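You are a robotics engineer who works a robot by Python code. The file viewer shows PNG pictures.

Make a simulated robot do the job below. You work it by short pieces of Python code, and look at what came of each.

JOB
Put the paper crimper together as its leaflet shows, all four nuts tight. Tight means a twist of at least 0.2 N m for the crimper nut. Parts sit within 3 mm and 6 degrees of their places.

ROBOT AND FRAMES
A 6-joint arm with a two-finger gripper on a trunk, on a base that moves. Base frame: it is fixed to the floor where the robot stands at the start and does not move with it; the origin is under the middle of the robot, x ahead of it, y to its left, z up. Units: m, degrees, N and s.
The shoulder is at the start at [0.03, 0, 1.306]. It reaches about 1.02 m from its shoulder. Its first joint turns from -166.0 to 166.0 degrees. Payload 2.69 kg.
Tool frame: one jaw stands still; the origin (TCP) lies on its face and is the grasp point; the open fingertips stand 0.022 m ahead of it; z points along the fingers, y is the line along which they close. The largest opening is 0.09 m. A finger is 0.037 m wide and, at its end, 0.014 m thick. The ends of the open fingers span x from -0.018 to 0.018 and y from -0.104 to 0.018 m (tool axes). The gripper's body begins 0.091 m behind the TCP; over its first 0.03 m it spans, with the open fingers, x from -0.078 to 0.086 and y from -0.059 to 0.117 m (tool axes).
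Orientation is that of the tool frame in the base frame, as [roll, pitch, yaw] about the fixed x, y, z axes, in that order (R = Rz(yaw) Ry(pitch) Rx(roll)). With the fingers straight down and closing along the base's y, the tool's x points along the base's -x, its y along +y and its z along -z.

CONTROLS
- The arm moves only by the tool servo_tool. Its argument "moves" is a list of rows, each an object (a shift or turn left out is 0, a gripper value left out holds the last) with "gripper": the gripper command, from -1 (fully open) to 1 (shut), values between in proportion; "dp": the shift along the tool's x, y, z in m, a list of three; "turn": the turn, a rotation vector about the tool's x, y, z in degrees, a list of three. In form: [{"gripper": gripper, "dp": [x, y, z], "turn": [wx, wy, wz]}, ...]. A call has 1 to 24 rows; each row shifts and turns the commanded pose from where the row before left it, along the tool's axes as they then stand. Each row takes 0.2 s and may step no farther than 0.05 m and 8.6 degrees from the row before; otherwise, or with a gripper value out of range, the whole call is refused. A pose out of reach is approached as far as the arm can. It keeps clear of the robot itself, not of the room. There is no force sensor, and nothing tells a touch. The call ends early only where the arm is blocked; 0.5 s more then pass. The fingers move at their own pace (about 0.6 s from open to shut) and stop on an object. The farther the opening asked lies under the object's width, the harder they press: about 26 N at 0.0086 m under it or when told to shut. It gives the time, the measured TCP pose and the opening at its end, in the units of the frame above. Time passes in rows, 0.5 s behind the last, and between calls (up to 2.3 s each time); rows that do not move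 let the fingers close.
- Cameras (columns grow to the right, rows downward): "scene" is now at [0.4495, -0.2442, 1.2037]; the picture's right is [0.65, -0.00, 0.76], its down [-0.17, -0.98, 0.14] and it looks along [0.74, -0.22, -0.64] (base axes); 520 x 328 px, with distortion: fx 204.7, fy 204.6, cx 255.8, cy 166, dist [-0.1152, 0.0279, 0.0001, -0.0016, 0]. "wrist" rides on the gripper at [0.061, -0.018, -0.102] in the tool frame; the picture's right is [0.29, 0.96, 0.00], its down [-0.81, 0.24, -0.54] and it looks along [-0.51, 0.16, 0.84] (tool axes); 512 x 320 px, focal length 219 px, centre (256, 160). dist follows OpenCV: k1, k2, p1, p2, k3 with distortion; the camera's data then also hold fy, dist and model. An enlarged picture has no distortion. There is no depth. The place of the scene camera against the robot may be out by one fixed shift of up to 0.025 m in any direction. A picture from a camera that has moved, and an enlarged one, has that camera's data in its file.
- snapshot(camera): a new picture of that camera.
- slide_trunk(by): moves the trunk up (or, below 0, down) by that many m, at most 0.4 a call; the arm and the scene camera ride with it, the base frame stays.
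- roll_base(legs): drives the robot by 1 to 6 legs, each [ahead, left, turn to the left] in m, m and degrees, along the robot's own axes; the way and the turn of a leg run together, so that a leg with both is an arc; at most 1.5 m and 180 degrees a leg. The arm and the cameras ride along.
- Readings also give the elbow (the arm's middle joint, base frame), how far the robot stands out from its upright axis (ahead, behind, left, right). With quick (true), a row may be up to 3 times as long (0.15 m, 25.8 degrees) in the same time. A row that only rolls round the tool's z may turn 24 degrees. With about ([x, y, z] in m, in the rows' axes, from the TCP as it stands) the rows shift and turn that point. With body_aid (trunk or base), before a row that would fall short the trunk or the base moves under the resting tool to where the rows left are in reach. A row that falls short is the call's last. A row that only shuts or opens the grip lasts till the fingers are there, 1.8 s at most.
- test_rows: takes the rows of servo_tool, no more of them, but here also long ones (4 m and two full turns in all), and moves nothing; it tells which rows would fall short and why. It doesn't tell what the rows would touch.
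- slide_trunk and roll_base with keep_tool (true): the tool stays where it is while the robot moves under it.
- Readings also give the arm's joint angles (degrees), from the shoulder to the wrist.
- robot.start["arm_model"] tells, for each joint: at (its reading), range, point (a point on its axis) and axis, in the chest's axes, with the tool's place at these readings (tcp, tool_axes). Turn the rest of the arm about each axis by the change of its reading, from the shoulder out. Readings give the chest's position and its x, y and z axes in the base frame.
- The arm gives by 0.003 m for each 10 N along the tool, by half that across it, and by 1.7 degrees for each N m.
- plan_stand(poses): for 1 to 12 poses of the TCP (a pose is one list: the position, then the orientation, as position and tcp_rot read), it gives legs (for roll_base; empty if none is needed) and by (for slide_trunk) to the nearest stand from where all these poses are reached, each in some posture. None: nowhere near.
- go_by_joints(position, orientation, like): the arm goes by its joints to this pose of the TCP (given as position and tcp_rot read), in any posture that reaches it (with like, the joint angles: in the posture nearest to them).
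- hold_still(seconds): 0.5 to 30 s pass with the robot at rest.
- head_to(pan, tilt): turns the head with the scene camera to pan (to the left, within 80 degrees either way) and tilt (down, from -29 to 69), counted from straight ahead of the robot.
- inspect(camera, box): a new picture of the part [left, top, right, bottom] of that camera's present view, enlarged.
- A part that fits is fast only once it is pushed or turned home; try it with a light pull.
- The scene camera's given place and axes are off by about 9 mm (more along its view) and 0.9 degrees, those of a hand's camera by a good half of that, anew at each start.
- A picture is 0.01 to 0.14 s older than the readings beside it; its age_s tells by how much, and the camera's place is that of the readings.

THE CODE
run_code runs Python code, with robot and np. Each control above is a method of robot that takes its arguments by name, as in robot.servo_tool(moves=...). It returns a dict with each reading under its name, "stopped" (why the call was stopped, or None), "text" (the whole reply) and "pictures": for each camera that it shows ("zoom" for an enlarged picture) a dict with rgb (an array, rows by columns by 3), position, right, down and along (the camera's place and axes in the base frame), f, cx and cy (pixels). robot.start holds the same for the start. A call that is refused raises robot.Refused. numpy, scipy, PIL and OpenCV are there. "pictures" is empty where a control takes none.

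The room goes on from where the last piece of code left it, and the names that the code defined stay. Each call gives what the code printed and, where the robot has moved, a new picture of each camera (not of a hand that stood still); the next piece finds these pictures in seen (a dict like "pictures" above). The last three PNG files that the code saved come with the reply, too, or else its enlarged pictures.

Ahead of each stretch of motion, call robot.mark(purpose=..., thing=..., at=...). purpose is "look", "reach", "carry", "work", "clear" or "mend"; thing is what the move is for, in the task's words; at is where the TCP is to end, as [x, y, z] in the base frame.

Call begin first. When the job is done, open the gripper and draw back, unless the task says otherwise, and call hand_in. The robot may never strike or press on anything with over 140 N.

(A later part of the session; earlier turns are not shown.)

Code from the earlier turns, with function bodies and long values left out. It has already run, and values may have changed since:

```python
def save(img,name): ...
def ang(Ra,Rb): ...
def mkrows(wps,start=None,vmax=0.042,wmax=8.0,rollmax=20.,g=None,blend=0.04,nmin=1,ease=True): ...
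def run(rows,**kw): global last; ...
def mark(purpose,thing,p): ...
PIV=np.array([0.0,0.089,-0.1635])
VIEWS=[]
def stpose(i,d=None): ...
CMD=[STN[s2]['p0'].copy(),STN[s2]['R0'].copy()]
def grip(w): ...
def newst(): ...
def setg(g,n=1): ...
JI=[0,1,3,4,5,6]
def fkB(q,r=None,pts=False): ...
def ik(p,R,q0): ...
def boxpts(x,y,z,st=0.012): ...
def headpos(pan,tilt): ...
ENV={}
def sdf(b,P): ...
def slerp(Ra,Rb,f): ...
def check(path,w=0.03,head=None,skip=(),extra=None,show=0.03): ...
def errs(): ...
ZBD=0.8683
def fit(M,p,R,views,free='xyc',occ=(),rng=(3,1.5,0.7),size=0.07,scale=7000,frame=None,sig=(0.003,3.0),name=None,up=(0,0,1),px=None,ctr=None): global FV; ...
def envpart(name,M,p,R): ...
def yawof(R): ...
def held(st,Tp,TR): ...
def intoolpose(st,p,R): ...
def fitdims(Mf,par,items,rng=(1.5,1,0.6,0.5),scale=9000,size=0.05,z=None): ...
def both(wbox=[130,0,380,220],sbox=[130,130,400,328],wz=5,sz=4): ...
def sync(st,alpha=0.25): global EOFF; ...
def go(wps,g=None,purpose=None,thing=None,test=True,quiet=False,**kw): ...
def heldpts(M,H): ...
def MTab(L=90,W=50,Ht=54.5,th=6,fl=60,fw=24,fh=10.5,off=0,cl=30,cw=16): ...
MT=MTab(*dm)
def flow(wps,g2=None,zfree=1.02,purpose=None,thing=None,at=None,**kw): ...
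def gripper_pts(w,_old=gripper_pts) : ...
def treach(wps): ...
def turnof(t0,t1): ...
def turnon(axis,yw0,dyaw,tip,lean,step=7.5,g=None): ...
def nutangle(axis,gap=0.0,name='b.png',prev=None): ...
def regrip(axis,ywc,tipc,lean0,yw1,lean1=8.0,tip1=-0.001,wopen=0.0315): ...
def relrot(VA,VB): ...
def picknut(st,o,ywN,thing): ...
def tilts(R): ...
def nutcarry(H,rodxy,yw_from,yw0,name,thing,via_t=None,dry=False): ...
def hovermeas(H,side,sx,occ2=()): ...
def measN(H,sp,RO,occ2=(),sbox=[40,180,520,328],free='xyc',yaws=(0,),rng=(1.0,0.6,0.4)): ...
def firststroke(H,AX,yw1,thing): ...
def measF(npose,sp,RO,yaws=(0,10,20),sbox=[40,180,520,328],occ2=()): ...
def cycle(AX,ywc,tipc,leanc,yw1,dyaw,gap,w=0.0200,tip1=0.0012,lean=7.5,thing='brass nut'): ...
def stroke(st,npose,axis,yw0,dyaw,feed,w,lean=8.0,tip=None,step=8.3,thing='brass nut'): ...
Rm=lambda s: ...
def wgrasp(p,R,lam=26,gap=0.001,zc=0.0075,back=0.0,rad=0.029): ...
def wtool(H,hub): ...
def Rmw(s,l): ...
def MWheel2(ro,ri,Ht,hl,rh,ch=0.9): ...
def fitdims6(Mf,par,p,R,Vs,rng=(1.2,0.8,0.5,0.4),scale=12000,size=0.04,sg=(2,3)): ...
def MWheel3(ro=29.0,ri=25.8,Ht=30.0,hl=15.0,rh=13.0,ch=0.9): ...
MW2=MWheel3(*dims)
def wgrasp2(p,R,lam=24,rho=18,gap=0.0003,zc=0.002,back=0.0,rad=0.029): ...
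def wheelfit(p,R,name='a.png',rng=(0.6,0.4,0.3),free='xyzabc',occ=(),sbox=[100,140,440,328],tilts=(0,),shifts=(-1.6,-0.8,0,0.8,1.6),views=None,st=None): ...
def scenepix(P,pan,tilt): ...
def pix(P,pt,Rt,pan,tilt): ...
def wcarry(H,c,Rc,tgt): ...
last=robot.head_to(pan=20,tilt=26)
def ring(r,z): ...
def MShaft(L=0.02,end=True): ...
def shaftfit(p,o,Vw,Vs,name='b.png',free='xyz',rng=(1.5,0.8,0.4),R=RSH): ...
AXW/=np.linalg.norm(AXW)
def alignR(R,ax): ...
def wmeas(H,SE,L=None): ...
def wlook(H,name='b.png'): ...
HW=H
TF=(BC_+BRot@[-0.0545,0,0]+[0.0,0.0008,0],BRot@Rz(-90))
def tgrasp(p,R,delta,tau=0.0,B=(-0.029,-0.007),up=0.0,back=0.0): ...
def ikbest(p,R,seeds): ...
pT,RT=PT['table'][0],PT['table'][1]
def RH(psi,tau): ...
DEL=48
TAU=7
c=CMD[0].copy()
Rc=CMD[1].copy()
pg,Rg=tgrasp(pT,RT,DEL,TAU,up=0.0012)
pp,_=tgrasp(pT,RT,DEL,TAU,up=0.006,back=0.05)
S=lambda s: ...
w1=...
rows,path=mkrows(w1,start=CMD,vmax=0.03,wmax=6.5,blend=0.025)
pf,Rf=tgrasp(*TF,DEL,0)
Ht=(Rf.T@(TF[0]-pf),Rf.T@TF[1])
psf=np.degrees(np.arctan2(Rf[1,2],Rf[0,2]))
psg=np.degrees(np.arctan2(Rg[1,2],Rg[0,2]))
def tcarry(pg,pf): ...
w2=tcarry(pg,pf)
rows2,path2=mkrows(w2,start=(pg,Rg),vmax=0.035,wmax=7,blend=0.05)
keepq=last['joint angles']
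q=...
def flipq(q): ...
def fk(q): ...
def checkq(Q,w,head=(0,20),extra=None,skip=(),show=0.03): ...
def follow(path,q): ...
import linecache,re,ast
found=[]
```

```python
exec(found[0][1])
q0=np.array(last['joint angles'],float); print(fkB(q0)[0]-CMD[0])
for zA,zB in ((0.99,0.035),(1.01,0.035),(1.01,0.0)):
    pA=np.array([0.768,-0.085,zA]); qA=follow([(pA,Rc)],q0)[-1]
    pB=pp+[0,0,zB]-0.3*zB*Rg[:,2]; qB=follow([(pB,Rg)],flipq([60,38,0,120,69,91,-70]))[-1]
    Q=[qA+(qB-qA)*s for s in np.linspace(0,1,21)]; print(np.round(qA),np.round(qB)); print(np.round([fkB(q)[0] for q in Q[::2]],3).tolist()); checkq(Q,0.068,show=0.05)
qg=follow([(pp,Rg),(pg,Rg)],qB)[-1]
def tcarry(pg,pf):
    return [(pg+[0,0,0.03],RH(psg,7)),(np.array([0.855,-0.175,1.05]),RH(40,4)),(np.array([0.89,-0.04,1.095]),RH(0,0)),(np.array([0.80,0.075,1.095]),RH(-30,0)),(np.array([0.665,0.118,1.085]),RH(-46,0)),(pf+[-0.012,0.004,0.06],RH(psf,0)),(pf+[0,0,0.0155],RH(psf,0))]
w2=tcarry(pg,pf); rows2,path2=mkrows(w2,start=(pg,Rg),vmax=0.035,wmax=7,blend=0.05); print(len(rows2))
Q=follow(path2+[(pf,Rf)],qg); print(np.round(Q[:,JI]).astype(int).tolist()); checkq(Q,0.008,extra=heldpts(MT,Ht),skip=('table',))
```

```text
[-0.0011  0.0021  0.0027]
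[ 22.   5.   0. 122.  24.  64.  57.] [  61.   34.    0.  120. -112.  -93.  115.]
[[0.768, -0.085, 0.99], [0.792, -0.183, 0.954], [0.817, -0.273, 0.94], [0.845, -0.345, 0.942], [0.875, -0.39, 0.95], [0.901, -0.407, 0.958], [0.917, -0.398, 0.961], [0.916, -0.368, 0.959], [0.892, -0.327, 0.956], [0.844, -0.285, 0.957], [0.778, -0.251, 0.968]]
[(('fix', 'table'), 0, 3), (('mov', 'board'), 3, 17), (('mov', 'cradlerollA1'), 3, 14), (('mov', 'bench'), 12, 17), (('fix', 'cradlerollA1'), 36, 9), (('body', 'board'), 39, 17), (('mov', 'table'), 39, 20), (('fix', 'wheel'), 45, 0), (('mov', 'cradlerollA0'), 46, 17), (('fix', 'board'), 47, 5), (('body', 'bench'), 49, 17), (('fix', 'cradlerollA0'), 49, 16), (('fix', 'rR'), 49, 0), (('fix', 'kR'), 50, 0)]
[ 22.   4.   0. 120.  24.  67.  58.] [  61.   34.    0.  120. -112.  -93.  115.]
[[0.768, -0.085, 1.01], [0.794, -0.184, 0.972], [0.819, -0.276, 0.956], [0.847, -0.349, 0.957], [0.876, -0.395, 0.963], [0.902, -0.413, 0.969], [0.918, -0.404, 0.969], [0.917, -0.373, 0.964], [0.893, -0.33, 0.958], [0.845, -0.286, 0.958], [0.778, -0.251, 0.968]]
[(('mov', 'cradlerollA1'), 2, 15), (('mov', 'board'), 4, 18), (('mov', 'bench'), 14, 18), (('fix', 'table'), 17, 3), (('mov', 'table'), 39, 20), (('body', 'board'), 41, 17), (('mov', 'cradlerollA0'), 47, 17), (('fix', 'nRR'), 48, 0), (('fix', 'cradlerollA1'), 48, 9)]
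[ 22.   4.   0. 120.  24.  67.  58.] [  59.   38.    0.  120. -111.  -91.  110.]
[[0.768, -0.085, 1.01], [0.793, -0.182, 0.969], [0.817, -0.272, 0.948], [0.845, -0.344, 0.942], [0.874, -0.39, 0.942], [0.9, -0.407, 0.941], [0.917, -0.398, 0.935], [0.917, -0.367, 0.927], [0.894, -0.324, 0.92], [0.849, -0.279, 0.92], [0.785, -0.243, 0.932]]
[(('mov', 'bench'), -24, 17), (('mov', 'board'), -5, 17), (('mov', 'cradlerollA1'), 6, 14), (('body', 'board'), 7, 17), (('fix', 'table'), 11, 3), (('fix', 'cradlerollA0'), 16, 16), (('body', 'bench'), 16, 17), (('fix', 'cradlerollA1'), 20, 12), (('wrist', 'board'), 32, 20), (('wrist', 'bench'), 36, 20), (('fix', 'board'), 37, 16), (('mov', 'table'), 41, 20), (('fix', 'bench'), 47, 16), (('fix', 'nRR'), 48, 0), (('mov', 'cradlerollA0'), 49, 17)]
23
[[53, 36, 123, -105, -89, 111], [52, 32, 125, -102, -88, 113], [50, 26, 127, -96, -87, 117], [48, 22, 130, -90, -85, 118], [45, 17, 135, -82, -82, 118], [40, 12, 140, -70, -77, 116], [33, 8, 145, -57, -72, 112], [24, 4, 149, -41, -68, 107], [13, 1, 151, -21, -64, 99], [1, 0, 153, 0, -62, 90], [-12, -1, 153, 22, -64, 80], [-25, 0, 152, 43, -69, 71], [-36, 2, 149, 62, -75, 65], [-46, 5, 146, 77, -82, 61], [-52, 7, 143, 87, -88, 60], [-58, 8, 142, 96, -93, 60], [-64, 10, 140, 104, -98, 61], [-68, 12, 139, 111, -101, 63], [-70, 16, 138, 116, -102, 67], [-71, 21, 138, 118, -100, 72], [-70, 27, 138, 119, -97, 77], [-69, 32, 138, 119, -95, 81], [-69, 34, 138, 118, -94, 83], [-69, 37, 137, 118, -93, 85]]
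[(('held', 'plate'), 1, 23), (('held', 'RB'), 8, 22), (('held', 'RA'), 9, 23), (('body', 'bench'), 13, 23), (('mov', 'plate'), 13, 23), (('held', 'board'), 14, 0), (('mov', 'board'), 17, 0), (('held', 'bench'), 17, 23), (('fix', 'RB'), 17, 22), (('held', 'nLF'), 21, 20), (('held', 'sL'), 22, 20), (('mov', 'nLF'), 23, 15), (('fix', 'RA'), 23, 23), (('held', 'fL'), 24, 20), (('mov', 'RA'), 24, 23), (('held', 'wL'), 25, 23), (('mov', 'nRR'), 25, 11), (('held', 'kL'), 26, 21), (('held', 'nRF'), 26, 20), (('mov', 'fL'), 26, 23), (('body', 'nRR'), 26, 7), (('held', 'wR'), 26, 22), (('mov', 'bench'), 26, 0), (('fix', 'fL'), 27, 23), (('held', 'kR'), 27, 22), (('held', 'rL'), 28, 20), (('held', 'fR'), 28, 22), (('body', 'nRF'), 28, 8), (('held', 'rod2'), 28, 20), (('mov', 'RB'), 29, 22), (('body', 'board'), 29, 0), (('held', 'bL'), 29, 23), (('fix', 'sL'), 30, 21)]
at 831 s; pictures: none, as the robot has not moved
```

```python
qg=follow(path+[(pg,Rg)],q0)[-1]; qf=np.array([-69,37,0,137,118,-93,85.])
for pA,RA_,pB,RB_ in [((0.82,-0.19,1.10),RH(48,10),(0.665,0.12,1.10),RH(-48,0)),((0.82,-0.19,1.15),RH(48,7),(0.665,0.12,1.15),RH(-48,0)),((0.80,-0.19,1.15),RH(48,7),(0.65,0.12,1.13),RH(-48,0)),((0.80,-0.19,1.20),RH(48,7),(0.66,0.12,1.18),RH(-48,0))]:
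    qA=follow([(np.array(pA),RA_)],qg)[-1]; qB=follow([(np.array(pB),RB_)],qf)[-1]
    Q=[qA+(qB-qA)*s for s in np.linspace(0,1,21)]; print(np.round(qA),np.round(qB)); PP=np.array([fkB(q)[0] for q in Q]); print(np.round(PP[::2],3).tolist())
    d=np.array(pB)-pA; d/=np.linalg.norm(d); e=PP-pA; print('off line %.3f sink %.3f'%(np.linalg.norm(e-np.outer(e@d,d),axis=1).max(),min(pA[2],pB[2])-PP[:,2].min()))
    checkq(Q,0.008,extra=heldpts(MT,Ht),skip=('table',),show=0.06)
```

```text
[ 52.  13.   0. 123.  77.  88. -47.] [ -70.   11.    0.  135.  116. -106.   60.]
[[0.82, -0.19, 1.1], [0.881, -0.144, 1.05], [0.921, -0.096, 1.006], [0.941, -0.052, 0.97], [0.941, -0.011, 0.945], [0.924, 0.022, 0.933], [0.893, 0.049, 0.937], [0.85, 0.071, 0.957], [0.798, 0.088, 0.993], [0.736, 0.104, 1.042], [0.665, 0.12, 1.1]]
off line 0.252 sink 0.167
[(('held', 'bench'), -9, 10), (('mov', 'RB'), -7, 15), (('body', 'fL'), -6, 14), (('held', 'RB'), -6, 17), (('mov', 'fL'), -5, 16), (('mov', 'sL'), -4, 17), (('body', 'sL'), -3, 16), (('body', 'nLR'), -3, 15), (('body', 'nLF'), -3, 15), (('body', 'nRR'), -2, 12), (('mov', 'nLF'), -2, 17), (('body', 'rL'), -2, 15), (('body', 'rod3'), -2, 14), (('body', 'fR'), -2, 12), (('mov', 'rL'), -1, 15), (('mov', 'rod2'), -1, 17), (('mov', 'kL'), -1, 16), (('held', 'board'), 0, 8), (('body', 'sR'), 0, 12), (('body', 'rod2'), 1, 16), (('body', 'kL'), 1, 15), (('body', 'rod1'), 4, 12), (('body', 'RB'), 6, 14), (('held', 'nRR'), 7, 17), (('body', 'rR'), 9, 12), (('mov', 'nLR'), 10, 15), (('wrist', 'nLR'), 10, 14), (('mov', 'wL'), 11, 15), (('wrist', 'nLF'), 12, 15), (('held', 'fR'), 13, 16), (('held', 'sR'), 14, 17), (('mov', 'rod3'), 14, 15), (('body', 'kR'), 15, 12), (('wrist', 'rod3'), 17, 14), (('wrist', 'rod2'), 17, 15), (('held', 'rod1'), 18, 17), (('wrist',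 'sL'), 21, 14), (('held', 'rR'), 21, 17), (('fix', 'nLR'), 21, 16), (('body', 'wL'), 21, 15), (('wrist', 'nRR'), 22, 10), (('held', 'RA'), 23, 16), (('body', 'nRF'), 25, 12), (('held', 'plate'), 25, 14), (('wrist', 'rL'), 28, 14), (('held', 'kR'), 29, 17), (('body', 'wR'), 29, 12), (('mov', 'RA'), 30, 14), (('fix', 'rod3'), 30, 16), (('wrist', 'fL'), 31, 14), (('wrist', 'rod1'), 31, 10), (('held', 'wR'), 31, 17), (('fix', 'sL'), 32, 15), (('wrist', 'sR'), 32, 10), (('held', 'nRF'), 34, 18), (('body', 'rod0'), 36, 12), (('held', 'nLF'), 37, 19), (('held', 'nLR'), 38, 18), (('wrist', 'kL'), 39, 14), (('wrist', 'RB'), 39, 14), (('held', 'bR'), 39, 16), (('fix', 'fL'), 40, 15), (('fix', 'nLF'), 40, 17), (('held', 'rL'), 40, 18), (('held', 'sign'), 40, 6), (('wrist', 'fR'), 40, 10), (('fix', 'rL'), 41, 16), (('held', 'kL'), 42, 18), (('held', 'sL'), 42, 17), (('mov', 'fR'), 43, 10), (('held', 'rod0'), 43, 18), (('held', 'fL'), 45, 18), (('body', 'RA'), 45, 14), (('fix', 'RB'), 46, 16), (('held', 'wL'), 46, 17), (('held', 'rod2'), 47, 19), (('held', 'rod3'), 48, 17), (('fix', 'rod2'), 48, 17), (('mov', 'sR'), 48, 11), (('wrist', 'rR'), 50, 10), (('mov', 'bL'), 50, 14), (('mov', 'bench'), 50, 11), (('fix', 'kL'), 51, 16), (('mov', 'rod1'), 52, 10), (('mov', 'nRR'), 54, 11), (('body', 'wheel'), 55, 11), (('mov', 'board'), 56, 8), (('fore', 'nLF'), 56, 14), (('fix', 'nRR'), 57, 17), (('fix', 'bench'), 57, 11), (('head', 'nLR'), 57, 15), (('fix', 'sR'), 58, 16), (('wrist', 'kR'), 58, 10), (('fix', 'fR'), 59, 16), (('wrist', 'wL'), 59, 14), (('mov', 'kR'), 60, 11)]
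[ 52.  10.   0. 121.  79.  92. -41.] [ -70.    5.    0.  133.  113. -110.   52.]
[[0.82, -0.19, 1.15], [0.887, -0.145, 1.105], [0.933, -0.098, 1.064], [0.958, -0.052, 1.031], [0.962, -0.011, 1.008], [0.947, 0.025, 0.998], [0.915, 0.054, 1.001], [0.869, 0.077, 1.019], [0.811, 0.095, 1.052], [0.743, 0.109, 1.097], [0.665, 0.12, 1.15]]
off line 0.259 sink 0.152
[(('mov', 'nLR'), 13, 15), (('held', 'sign'), 18, 7), (('body', 'nLR'), 21, 14), (('mov', 'rod3'), 21, 15), (('mov', 'nLF'), 24, 16), (('mov', 'sL'), 25, 15), (('body', 'nRR'), 26, 12), (('body', 'rod3'), 29, 14), (('mov', 'rod2'), 32, 16), (('mov', 'rL'), 32, 15), (('body', 'sL'), 33, 14), (('body', 'rod1'), 35, 12), (('mov', 'fL'), 35, 15), (('held', 'nRR'), 35, 17), (('held', 'sR'), 37, 16), (('body', 'sR'), 37, 12), (('body', 'nLF'), 37, 16), (('held', 'fR'), 39, 16), (('held', 'nLR'), 42, 17), (('body', 'fL'), 42, 14), (('mov', 'kL'), 43, 15), (('body', 'rod2'), 44, 16), (('held', 'RB'), 46, 17), (('mov', 'RB'), 46, 15), (('body', 'fR'), 46, 12), (('body', 'rL'), 46, 15), (('held', 'rod1'), 46, 16), (('held', 'rR'), 48, 17), (('held', 'sL'), 49, 17), (('held', 'rod3'), 51, 17), (('body', 'rR'), 52, 13), (('held', 'kR'), 53, 16), (('held', 'fL'), 55, 17), (('held', 'bench'), 55, 10), (('held', 'nRF'), 55, 18), (('held', 'rL'), 56, 17), (('body', 'kL'), 57, 15), (('held', 'board'), 58, 9), (('body', 'nRF'), 58, 13), (('held', 'nLF'), 59, 18)]
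[ 54.   9.   0. 123.  78.  93. -42.] [ -73.    7.    0.  135.  116. -109.   56.]
[[0.8, -0.19, 1.15], [0.87, -0.146, 1.102], [0.918, -0.099, 1.059], [0.944, -0.053, 1.022], [0.948, -0.01, 0.995], [0.932, 0.027, 0.98], [0.899, 0.056, 0.98], [0.853, 0.078, 0.996], [0.795, 0.095, 1.028], [0.727, 0.108, 1.074], [0.65, 0.12, 1.13]]
off line 0.268 sink 0.152
[(('mov', 'nLF'), 1, 16), (('body', 'nLR'), 2, 14), (('body', 'nRR'), 5, 12), (('mov', 'sL'), 5, 15), (('mov', 'nLR'), 6, 15), (('mov', 'rod2'), 7, 16), (('body', 'rod3'), 7, 14), (('mov', 'rL'), 12, 15), (('body', 'sL'), 13, 14), (('mov', 'rod3'), 13, 15), (('body', 'rod1'), 14, 12), (('mov', 'fL'), 16, 15), (('body', 'nLF'), 16, 16), (('held', 'RB'), 17, 17), (('body', 'sR'), 17, 12), (('held', 'nRR'), 17, 16), (('body', 'rod2'), 22, 16), (('body', 'fL'), 23, 14), (('mov', 'kL'), 23, 15), (('mov', 'RB'), 23, 14), (('held', 'sR'), 24, 16), (('body', 'rL'), 26, 15), (('body', 'fR'), 26, 12), (('held', 'rod1'), 27, 16), (('held', 'fR'), 32, 16), (('held', 'sign'), 32, 6), (('body', 'rR'), 32, 12), (('body', 'kL'), 36, 14), (('held', 'bench'), 36, 11), (('held', 'rR'), 37, 17), (('held', 'nLR'), 38, 17), (('held', 'kR'), 38, 16), (('body', 'RB'), 39, 14), (('held', 'rL'), 40, 17), (('held', 'nRF'), 40, 18), (('held', 'sL'), 41, 17), (('body', 'nRF'), 41, 13), (('held', 'wR'), 41, 16), (('body', 'kR'), 41, 12), (('held', 'nLF'), 41, 18), (('mov', 'wL'), 42, 14), (('held', 'fL'), 43, 17), (('held', 'kL'), 44, 17), (('wrist', 'nLF'), 44, 14), (('wrist', 'nLR'), 45, 14), (('held', 'board'), 45, 9), (('held', 'RA'), 46, 16), (('held', 'rod3'), 47, 17), (('fix', 'nLR'), 47, 16), (('wrist', 'rod2'), 50, 15), (('mov', 'sR'), 50, 10), (('mov', 'nRR'), 51, 10), (('wrist', 'rod3'), 51, 14), (('held', 'rod2'), 51, 18), (('mov', 'fR'), 52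, 10), (('body', 'rod0'), 52, 13), (('held', 'rod0'), 52, 18), (('wrist', 'nRR'), 54, 10), (('wrist', 'sL'), 55, 14), (('fix', 'rod3'), 55, 16), (('body', 'wL'), 55, 14), (('held', 'wL'), 56, 16), (('fix', 'sL'), 57, 16), (('held', 'plate'), 59, 14), (('body', 'wR'), 60, 12)]
[ 54.   5.   0. 119.  78.  95. -34.] [ -71.    2.    0.  131.  112. -112.   47.]
[[0.8, -0.19, 1.2], [0.875, -0.15, 1.16], [0.929, -0.106, 1.124], [0.961, -0.061, 1.093], [0.971, -0.017, 1.07], [0.958, 0.022, 1.057], [0.927, 0.054, 1.056], [0.878, 0.079, 1.068], [0.816, 0.098, 1.094], [0.743, 0.111, 1.132], [0.66, 0.12, 1.18]]
off line 0.268 sink 0.125
[(('held', 'sign'), 51, 9), (('mov', 'nLR'), 53, 15), (('held', 'nRR'), 53, 16), (('mov', 'rod3'), 58, 15)]
at 831 s; pictures: none, as the robot has not moved
```

```python
from scipy.interpolate import PchipInterpolator
def jpath(K,vmax=0.04,wmax=7.5,phase=None):
    K=np.array(K,float); L=[0]
    for a_,b_ in zip(K[:-1],K[1:]):
        (p0,R0_),(p1,R1_)=fkB(a_),fkB(b_); L.append(L[-1]+max(np.linalg.norm(p1-p0)/vmax,ang(R0_,R1_)/wmax))
    f=PchipInterpolator(L,K); u=np.linspace(0,L[-1],400); F=[fkB(q) for q in f(u)]
    s=np.r_[0,np.cumsum([max(np.linalg.norm(b[0]-a[0])/vmax,ang(a[1],b[1])/wmax) for a,b in zip(F[:-1],F[1:])])]
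    n=int(np.ceil(s[-1]+1)); w=np.ones(n); w[0]=0.55 if phase is None else phase; w[-1]=0.45
    return f(np.interp(np.cumsum(w)/w.sum()*s[-1],s,u))
BB=(-0.031,-0.007)
pg,Rg=tgrasp(pT,RT,DEL,TAU,B=BB,up=0.0012); pf,Rf=tgrasp(*TF,DEL,0,B=BB); Ht=(Rf.T@(TF[0]-pf),Rf.T@TF[1])
def tkeys(p0,R0_,q0,ph,Rh):
    qs=follow([(p0,R0_)],q0)[-1]; qe=follow([(ph,Rh)],qf)[-1]
    K2=follow([(np.array([0.828,-0.165,1.055]),RH(40,16))],qs)[-1]
    K4=follow([(np.array([0.715,0.105,1.115]),RH(-38,10))],qe)[-1]
    K5=follow([(ph+[-0.016,0.004,0.065],RH(psf,2))],qe)[-1]
    K3=np.array([-3,-19,0,138,0.5*(K2[4]+K4[4]),0,0]); K3[6]=90-K3[4]
    return [qs,K2,K3,K4,K5,qe]
K=tkeys(pg+[0,0,0.02],Rg,qg,pf+[0,0,0.0155],Rf); print(np.round(K))
Q=jpath(K); print(len(Q)); print(np.round(Q[:,JI]).astype(int).tolist()); print(np.round([fkB(q)[0] for q in Q],3).tolist())
checkq(Q,0.008,extra=heldpts(MT,Ht),skip=('table',),show=0.03)
pp,_=tgrasp(pT,RT,DEL,TAU,B=BB,up=0.006,back=0.05)
w1=[(c-0.04*Rc[:,2]+0.003*Rc[:,1],Rc),(np.array([0.765,-0.11,0.995]),S(0.2)),(np.array([0.76,-0.22,0.985]),S(0.65)),(pp-0.012*Rg[:,2]+[0,0,0.012],S(0.97)),(pp,Rg)]
print(treach(w1+[(pg,Rg)]+[fkB(q) for q in list(Q[1::2])+[Q[-1]]]+[(pf,Rf)]))
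```

```text
[[ 53.  35.   0. 123.  75.  89. -69.]
 [ 48.  10.   0. 132.  83.  75. -51.]
 [ -3. -19.   0. 138.  95.   0.  -5.]
 [-63.  -0.   0. 138. 106. -91.  49.]
 [-71.  22.   0. 138. 120. -98.  73.]
 [-69.  35.   0. 137. 118. -94.  83.]]
22
[[53, 32, 124, 76, 88, -67], [52, 24, 127, 78, 85, -62], [50, 15, 130, 81, 79, -55], [46, 7, 133, 84, 71, -47], [38, -1, 134, 87, 60, -39], [30, -7, 136, 89, 47, -31], [19, -13, 137, 91, 32, -22], [8, -17, 138, 92, 17, -14], [-1, -19, 138, 94, 3, -6], [-9, -19, 138, 96, -10, 1], [-18, -18, 138, 97, -23, 8], [-27, -16, 138, 98, -37, 14], [-36, -14, 138, 100, -51, 21], [-44, -11, 138, 101, -65, 28], [-53, -7, 138, 103, -77, 35], [-60, -3, 138, 105, -88, 44], [-66, 3, 138, 109, -93, 53], [-69, 9, 138, 114, -96, 61], [-71, 16, 138, 118, -97, 68], [-71, 25, 138, 120, -98, 76], [-70, 32, 138, 119, -95, 81], [-69, 35, 137, 118, -94, 83]]
[[0.814, -0.201, 0.968], [0.817, -0.191, 1.005], [0.823, -0.174, 1.038], [0.833, -0.155, 1.066], [0.847, -0.125, 1.084], [0.857, -0.092, 1.099], [0.861, -0.058, 1.116], [0.859, -0.029, 1.129], [0.854, -0.009, 1.135], [0.85, 0.006, 1.13], [0.841, 0.019, 1.124], [0.827, 0.032, 1.119], [0.808, 0.045, 1.117], [0.785, 0.058, 1.119], [0.758, 0.075, 1.123], [0.729, 0.094, 1.123], [0.704, 0.112, 1.101], [0.684, 0.118, 1.069], [0.665, 0.119, 1.036], [0.658, 0.12, 0.999], [0.667, 0.117, 0.962], [0.674, 0.115, 0.946]]
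[(('held', 'RB'), 8, 21), (('held', 'plate'), 17, 21), (('fix', 'RB'), 17, 21), (('held', 'RA'), 20, 21), (('held', 'nLF'), 21, 19), (('held', 'sL'), 22, 19), (('mov', 'fL'), 25, 21), (('held', 'fL'), 25, 20), (('held', 'wL'), 25, 21), (('fix', 'fL'), 25, 21), (('held', 'kL'), 26, 21), (('mov', 'plate'), 26, 21), (('held', 'wR'), 26, 21), (('held', 'kR'), 27, 21), (('held', 'rL'), 28, 20), (('held', 'fR'), 28, 21), (('mov', 'RA'), 28, 21), (('held', 'nRF'), 28, 19), (('mov', 'RB'), 29, 21), (('body', 'bench'), 29, 21), (('held', 'rod2'), 29, 19), (('fix', 'sL'), 29, 20)]
every row is in reach
at 831 s; pictures: scene, wrist
```

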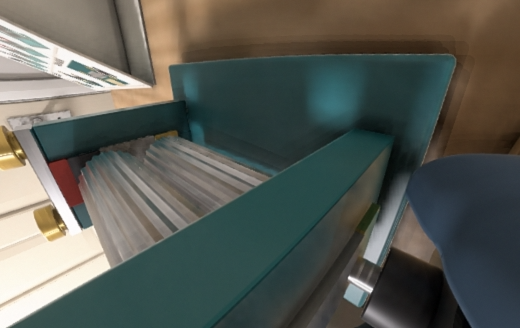

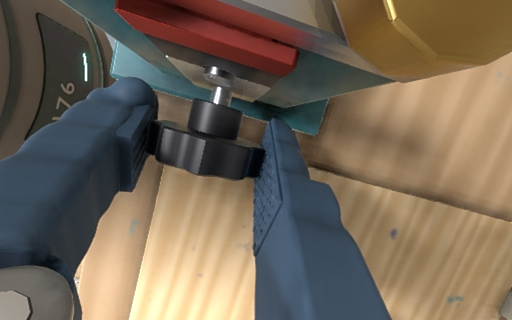

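```python
go([(CMD[0]+0.0018*AXW,CMD[1])],vmax=0.002,purpose='work',thing='handwheel'); errs()
st,o,H=wlook(HW); WHEEL=(o[0].copy(),o[1].copy()); envpart('wheel',MW2,*WHEEL)
c=CMD[0].copy()-0.0012*AXW; Rc=CMD[1].copy(); S=lambda s: slerp(Rc,Rg,s)
w1=[(c-0.04*Rc[:,2]+0.003*Rc[:,1],Rc),(np.array([0.765,-0.11,0.995]),S(0.2)),(np.array([0.76,-0.22,0.985]),S(0.65)),(pp-0.012*Rg[:,2]+[0,0,0.012],S(0.97)),(pp,Rg)]
mark('clear','handwheel',w1[0][0]); r=run([{'gripper':grip(0.067),'dp':[float(x) for x in Rc.T@(-0.0012*AXW)]},{}]); CMD[0]=c.copy(); errs()
flow(w1,g2=grip(0.022),zfree=0.975,purpose='reach',thing='feed table',vmax=0.03,wmax=6.5,blend=0.025); errs()
mark('look','feed table',CMD[0]); last=robot.head_to(pan=0,tilt=20)
st,Vw,Vs=both([60,0,400,260],[60,80,460,328],wz=4,sz=4)
to=fit(MT,pT,RT,[Vw,Vs],'xyzc',scale=7000,size=0.06,rng=(2.5,1.5,0.8),sig=(0.002,3)); save(to[2],'a.png'); print(yawof(to[1]))
```

```text
p [ 0.7686 -0.0402  0.913 ] open 0.0564 J [15.1, 10.0, 0.0, 129.5, 29.9, 50.3, 55.0] err mm [ 0.7 -0.8  0.8] rot [0.01 0.01 0.29]
settled err mm [ 0.2 -1.3  1. ] rot [-0.09 -0.04  0.16]
scores [0.47, 0.61, 0.83, 0.48, 0.42]
hub [ 0.7398 -0.0184  0.9106] axis [ 0.004 -1.     0.006] | in tool: rim centre [ -1.2 -28.2   2.3] phi 66.4 skew 0.1 open 0.0564
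settled err mm [0.7 0.1 0.3] rot [ 0.04  0.08 -0.28]
p [ 0.7836 -0.2431  0.9333] open 0.0221 J [59.2, 37.5, 0.0, 120.7, 69.0, 90.6, -69.5] err mm [ 0.9 -0.   1.4] rot [0.06 0.08 0.06]
settled err mm [ 1.  -0.8  0.8] rot [0.   0.24 0.12]
fit  p [ 0.8461 -0.1865  0.8677] d mm [-0.18  0.25 -0.63] deg [0.   0.   0.25] n [270, 244] inl 0.73
10.2931409327435
at 838 s; pictures: scene, wrist, b.png, a.png
```

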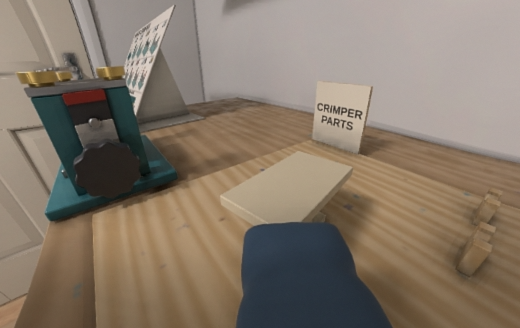

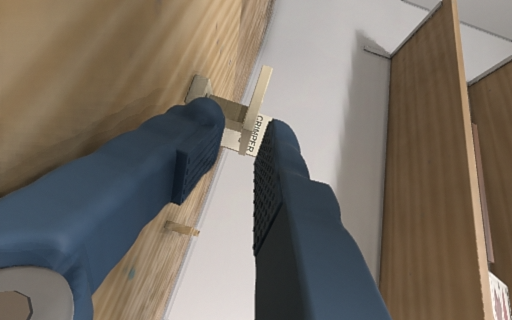

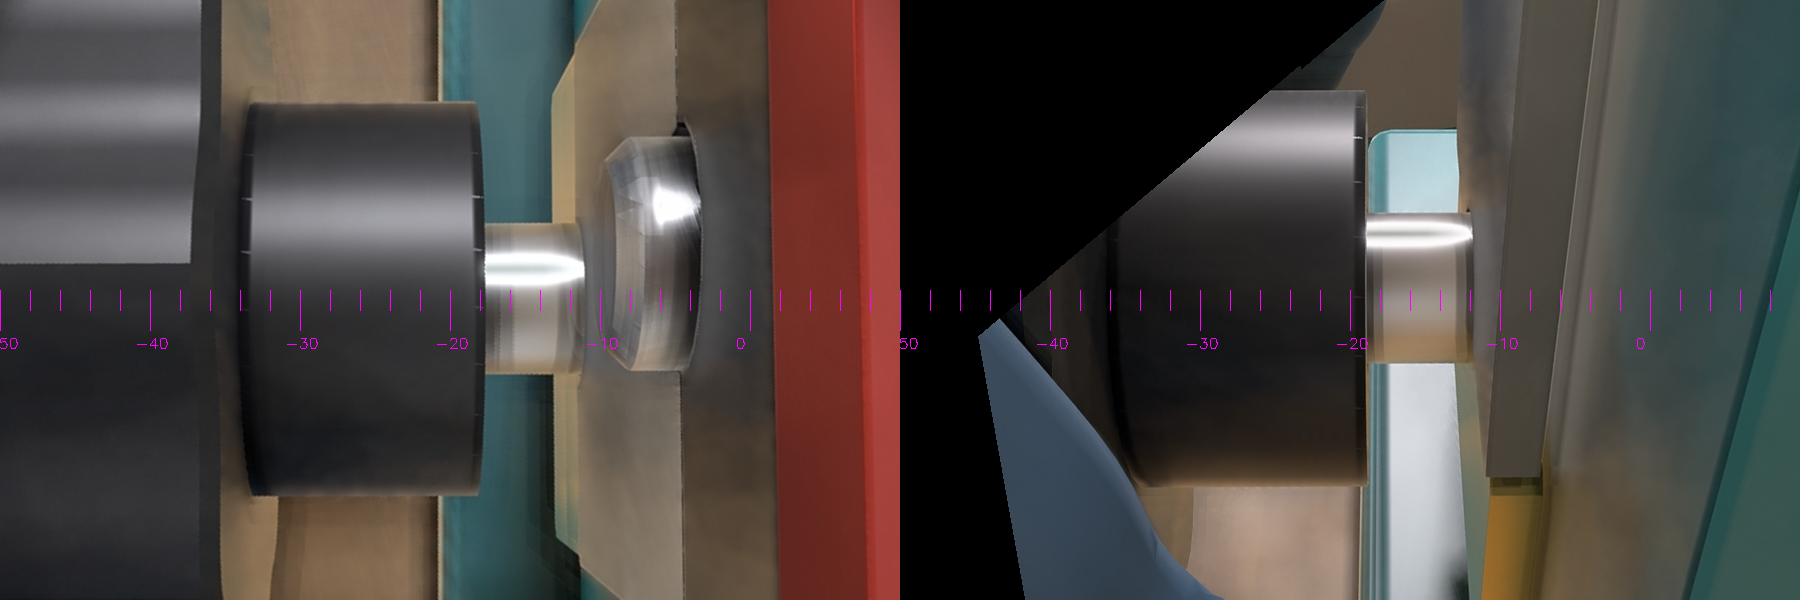

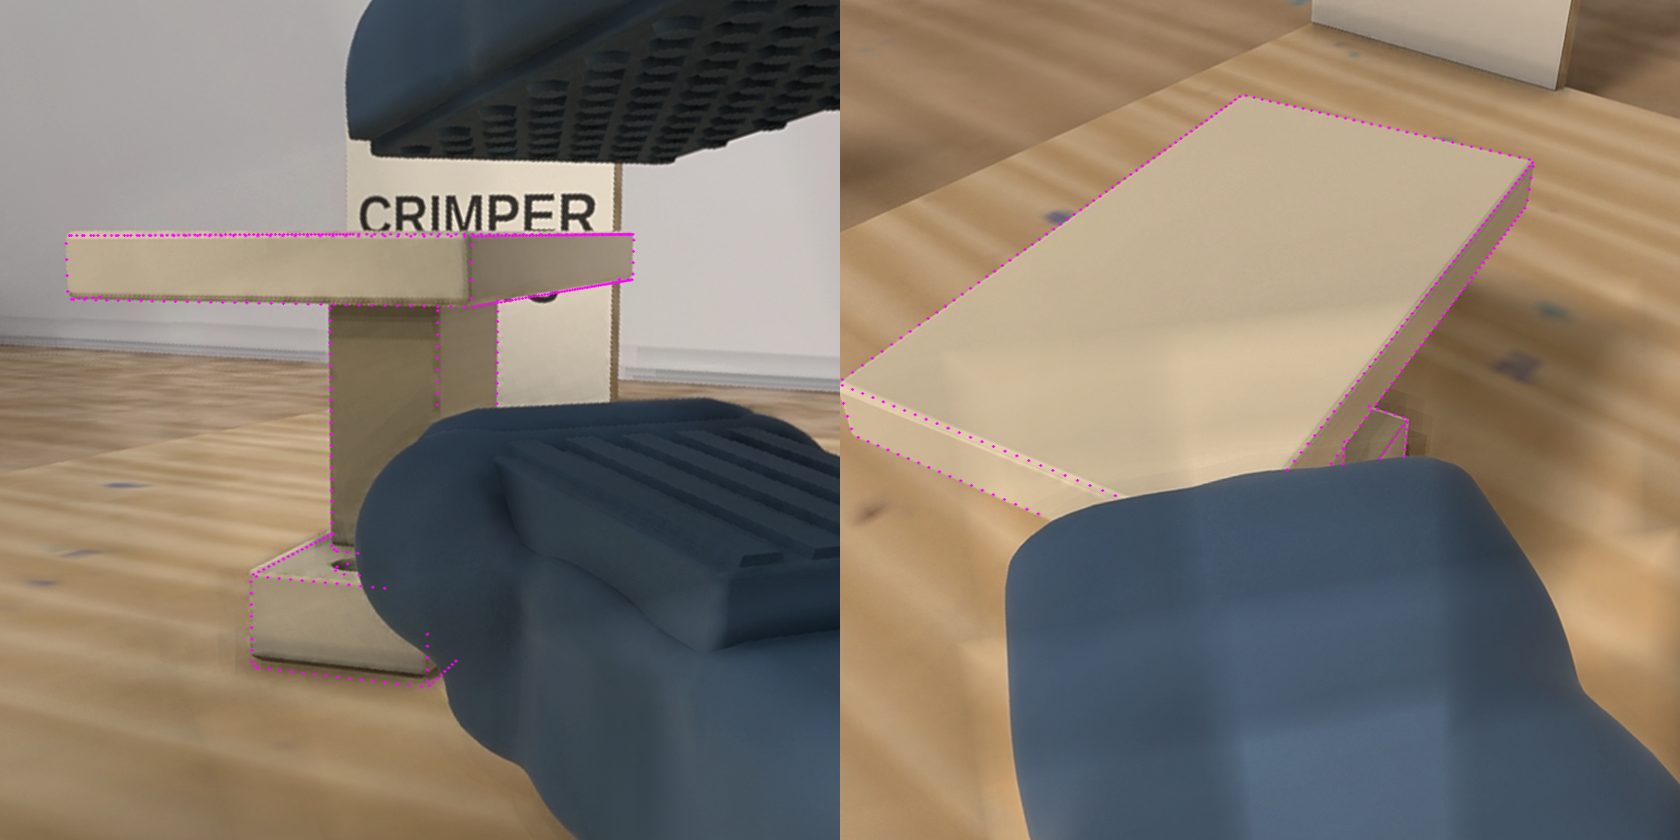

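```python
pT,RT=to[0]+[0,0,0.0003],to[1]
pg,Rg=tgrasp(pT,RT,DEL,TAU,B=BB,up=0.0015); pm,_=tgrasp(pT,RT,DEL,TAU,B=BB,up=0.004,back=0.015)
sync(st); go([(pm,Rg),(pg,Rg)],vmax=0.012,blend=0.006,purpose='reach',thing='feed table'); errs()
def tablefit(p,R,free='xyzabc',name='a.png',rng=(1.5,0.8,0.4),occ=(),wbox=[60,0,400,260],sbox=[60,80,460,328],M=None):
    st,Vw,Vs=both(wbox,sbox,wz=5,sz=4)
    o=fit(M or MT,p,R,[Vw,Vs],free,scale=7000,size=0.062,rng=rng,sig=(0.002,3),occ=occ); save(o[2],name); H=intoolpose(st,*o[:2])
    pt,Rt=stpose(st); tip=o[1].T@(pt+Rt@[0,0,0.022]-o[0]); ball=o[1].T@(pt+Rt@[0,-0.0074,0.006]-o[0])
    print('yaw %.1f tilt'%yawof(o[1]),np.round(np.degrees(o[1][:2,2]),1),'tip in table',np.round(tip*1000,1),'ball',np.round(ball*1000,1),'normal in tool',np.round(np.degrees(H[1][[0,2],2]),1),'open',last['opening'])
    return st,o,H,Vw,Vs
st,to,H,Vw,Vs=tablefit(pT,RT,'xyzc')
```

```text
p [ 0.813  -0.2031  0.9278] open 0.0221 J [53.2, 37.6, 0.0, 123.3, 74.8, 88.3, -71.8] err mm [-0.4  0.4  0.7] rot [ 0.27 -0.46  0.01]
settled err mm [-0.4 -0.1 -0.1] rot [ 0.26 -0.26 -0.13]
fit  p [ 0.8456 -0.1864  0.8678] d mm [-0.53  0.08 -0.18] deg [ 0.    0.   -0.03] n [70, 135] inl 0.86
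yaw 10.3 tilt [0. 0.] tip in table [-19.    3.5  56.6] ball [-31.4  -7.7  51.1] normal in tool [-0.  -6.6] open 0.0221
at 840 s; pictures: scene, wrist, a.png
```

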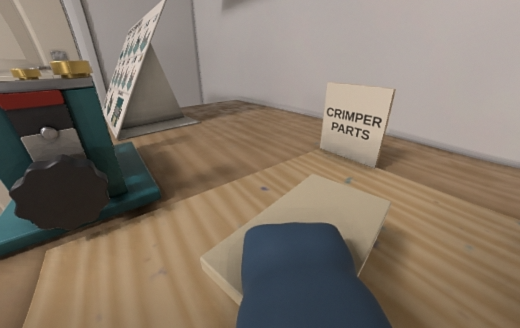

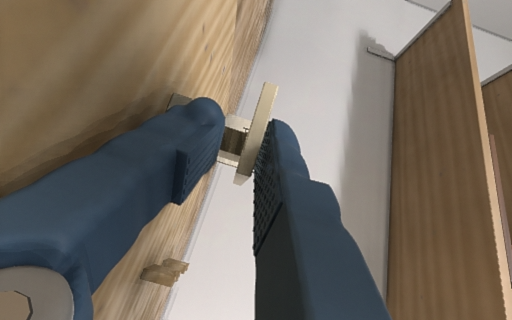

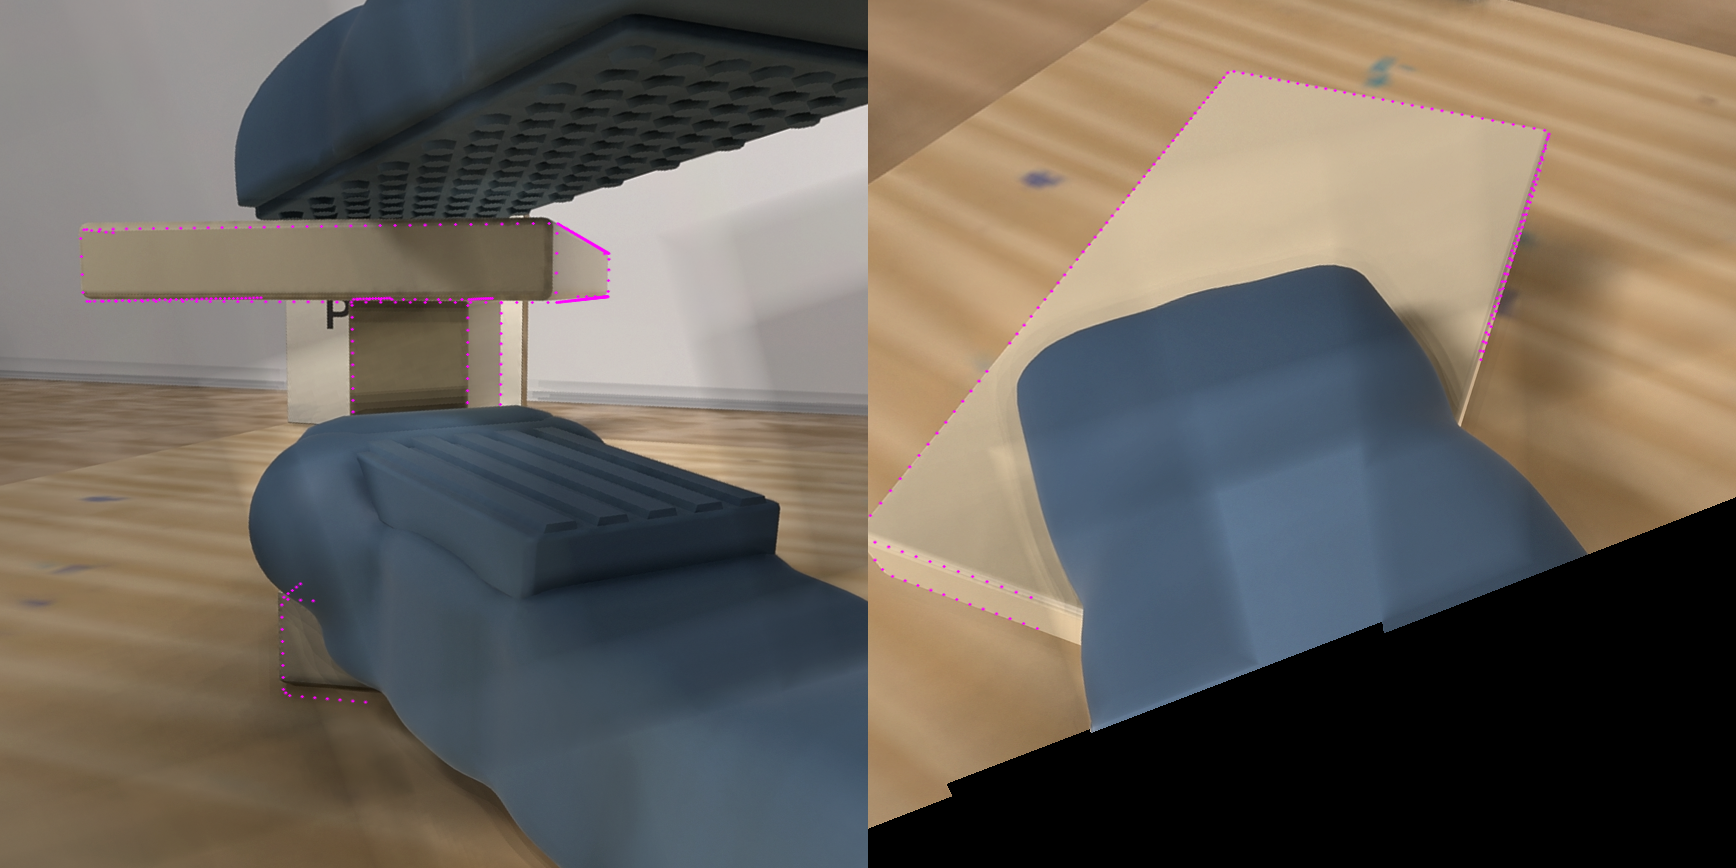

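```python
mark('reach','feed table',CMD[0]); setg(1.0); errs()
go([(CMD[0]+[0,0,0.02],CMD[1])],vmax=0.008,purpose='carry',thing='feed table'); errs(); envpart('table',None,0,0)
s0=newst(); p_,R_=held(s0,*Ht)
st,to,H,Vw,Vs=tablefit(p_,R_,rng=(3,1.5,0.8,0.4))
```

```text
p [ 0.8133 -0.2021  0.9276] open 0.0076 J [53.1, 38.0, 0.0, 123.1, 75.0, 89.1, -72.2] err mm [-0.   1.5  0.5] rot [ 0.85 -1.03  0.21]
settled err mm [0.8 1.4 0.8] rot [ 0.81 -1.02  0.22]
p [ 0.8148 -0.2032  0.9463] open 0.0081 J [53.2, 34.9, 0.0, 123.5, 74.7, 88.8, -69.3] err mm [ 1.5  0.3 -0.8] rot [ 0.18 -0.26  0.01]
settled err mm [ 0.6  0.  -0.9] rot [ 0.15 -0.14 -0.03]
fit  p [ 0.8424 -0.1918  0.8869] d mm [-0.32 -0.16 -0.78] deg [-0.41 -0.08 -0.2 ] n [109, 123] inl 0.89
yaw 9.8 tilt [4.1 5.8] tip in table [-18.9   3.3  55.7] ball [-30.7  -7.4  48.3] normal in tool [0.3 0.3] open 0.0081
at 842 s; pictures: scene, wrist, a.png
```

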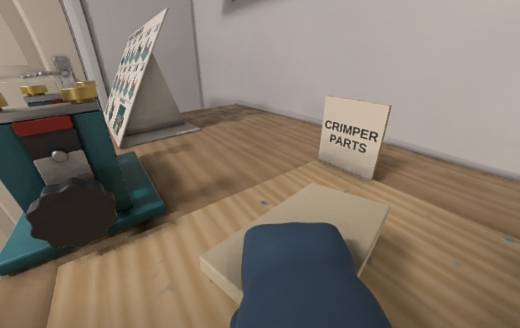

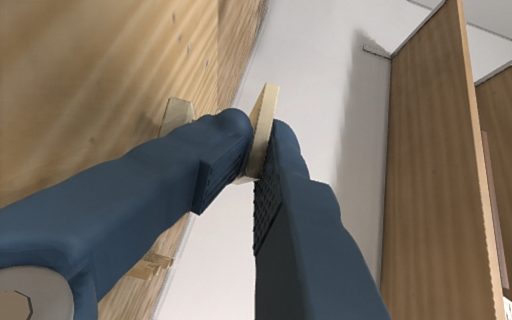

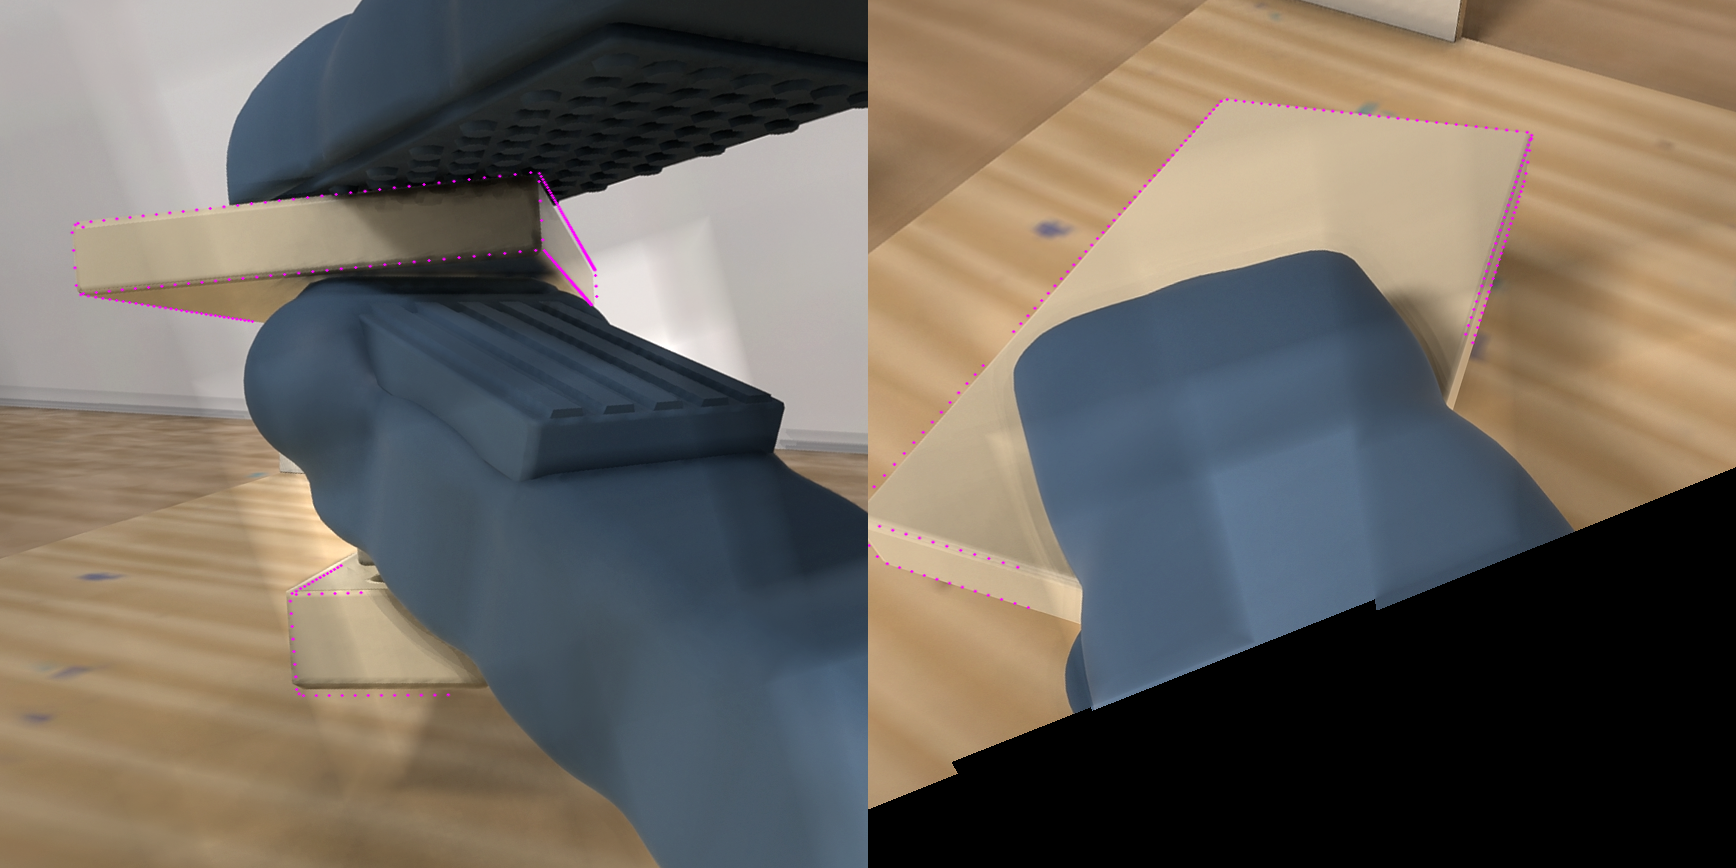

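```python
Vold=[V for V in VIEWS if V['st'] in (213,214) and V.get('cam',V.get('camera'))=='wrist']; print([(V['st']) for V in Vold])
p0_=np.r_[pT[:2],ZBD]
items=[(p0_,RT,[VIEWS[415],VIEWS[416]]),(p0_,RT,[VIEWS[417],VIEWS[418]]),(p0_,RT,[Vold[-1]])]
dT,poses=fitdims(MTab,[89.6,49.8,54.3,7.8,60,24,11.5,3,27.8,15.5],items,rng=(0.8,0.6,0.4,0.35),scale=9000,size=0.06)
MT2=MTab(*dT)
o1=fit(MT2,*poses[0],items[0][2],'xyzc',scale=7000,size=0.062,rng=(0.4,0.3)); save(o1[2],'b.png')
o2=fit(MT2,*poses[2],items[2][2],'xyzc',scale=9000,size=0.06,rng=(0.4,0.3)); save(o2[2],'c.png')
to=fit(MT2,to[0]+to[1]@[0,0,0.0008],to[1],[Vw,Vs],'xyzabc',scale=7000,size=0.062,rng=(0.8,0.5,0.3)); save(to[2],'a.png'); H=intoolpose(st,*to[:2]); print(H[0],np.degrees(H[1][[0,2],2]))
```

```text
[213, 214]
dims [89.92 49.74 54.19  7.36 60.21 24.47 11.53  2.92 27.83 15.34] poses [[846.3, -186.3, 10.4], [845.8, -186.2, 10.2], [845.5, -186.8, 9.8]]
fit  p [ 0.8464 -0.1863  0.8682] d mm [ 0.08  0.05 -0.08] deg [ 0.    0.   -0.01] n [177, 204] inl 0.90
fit  p [ 0.8455 -0.1867  0.8684] d mm [-0.02  0.15  0.13] deg [0.   0.   0.02] n [334] inl 0.99
fit  p [ 0.8426 -0.1916  0.8874] d mm [ 0.1   0.15 -0.26] deg [0.01 0.2  0.07] n [110, 121] inl 0.88
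[-0.0154 -0.0551  0.0337] [0.1417 0.3857]
at 842 s; pictures: b.png, c.png, a.png
```

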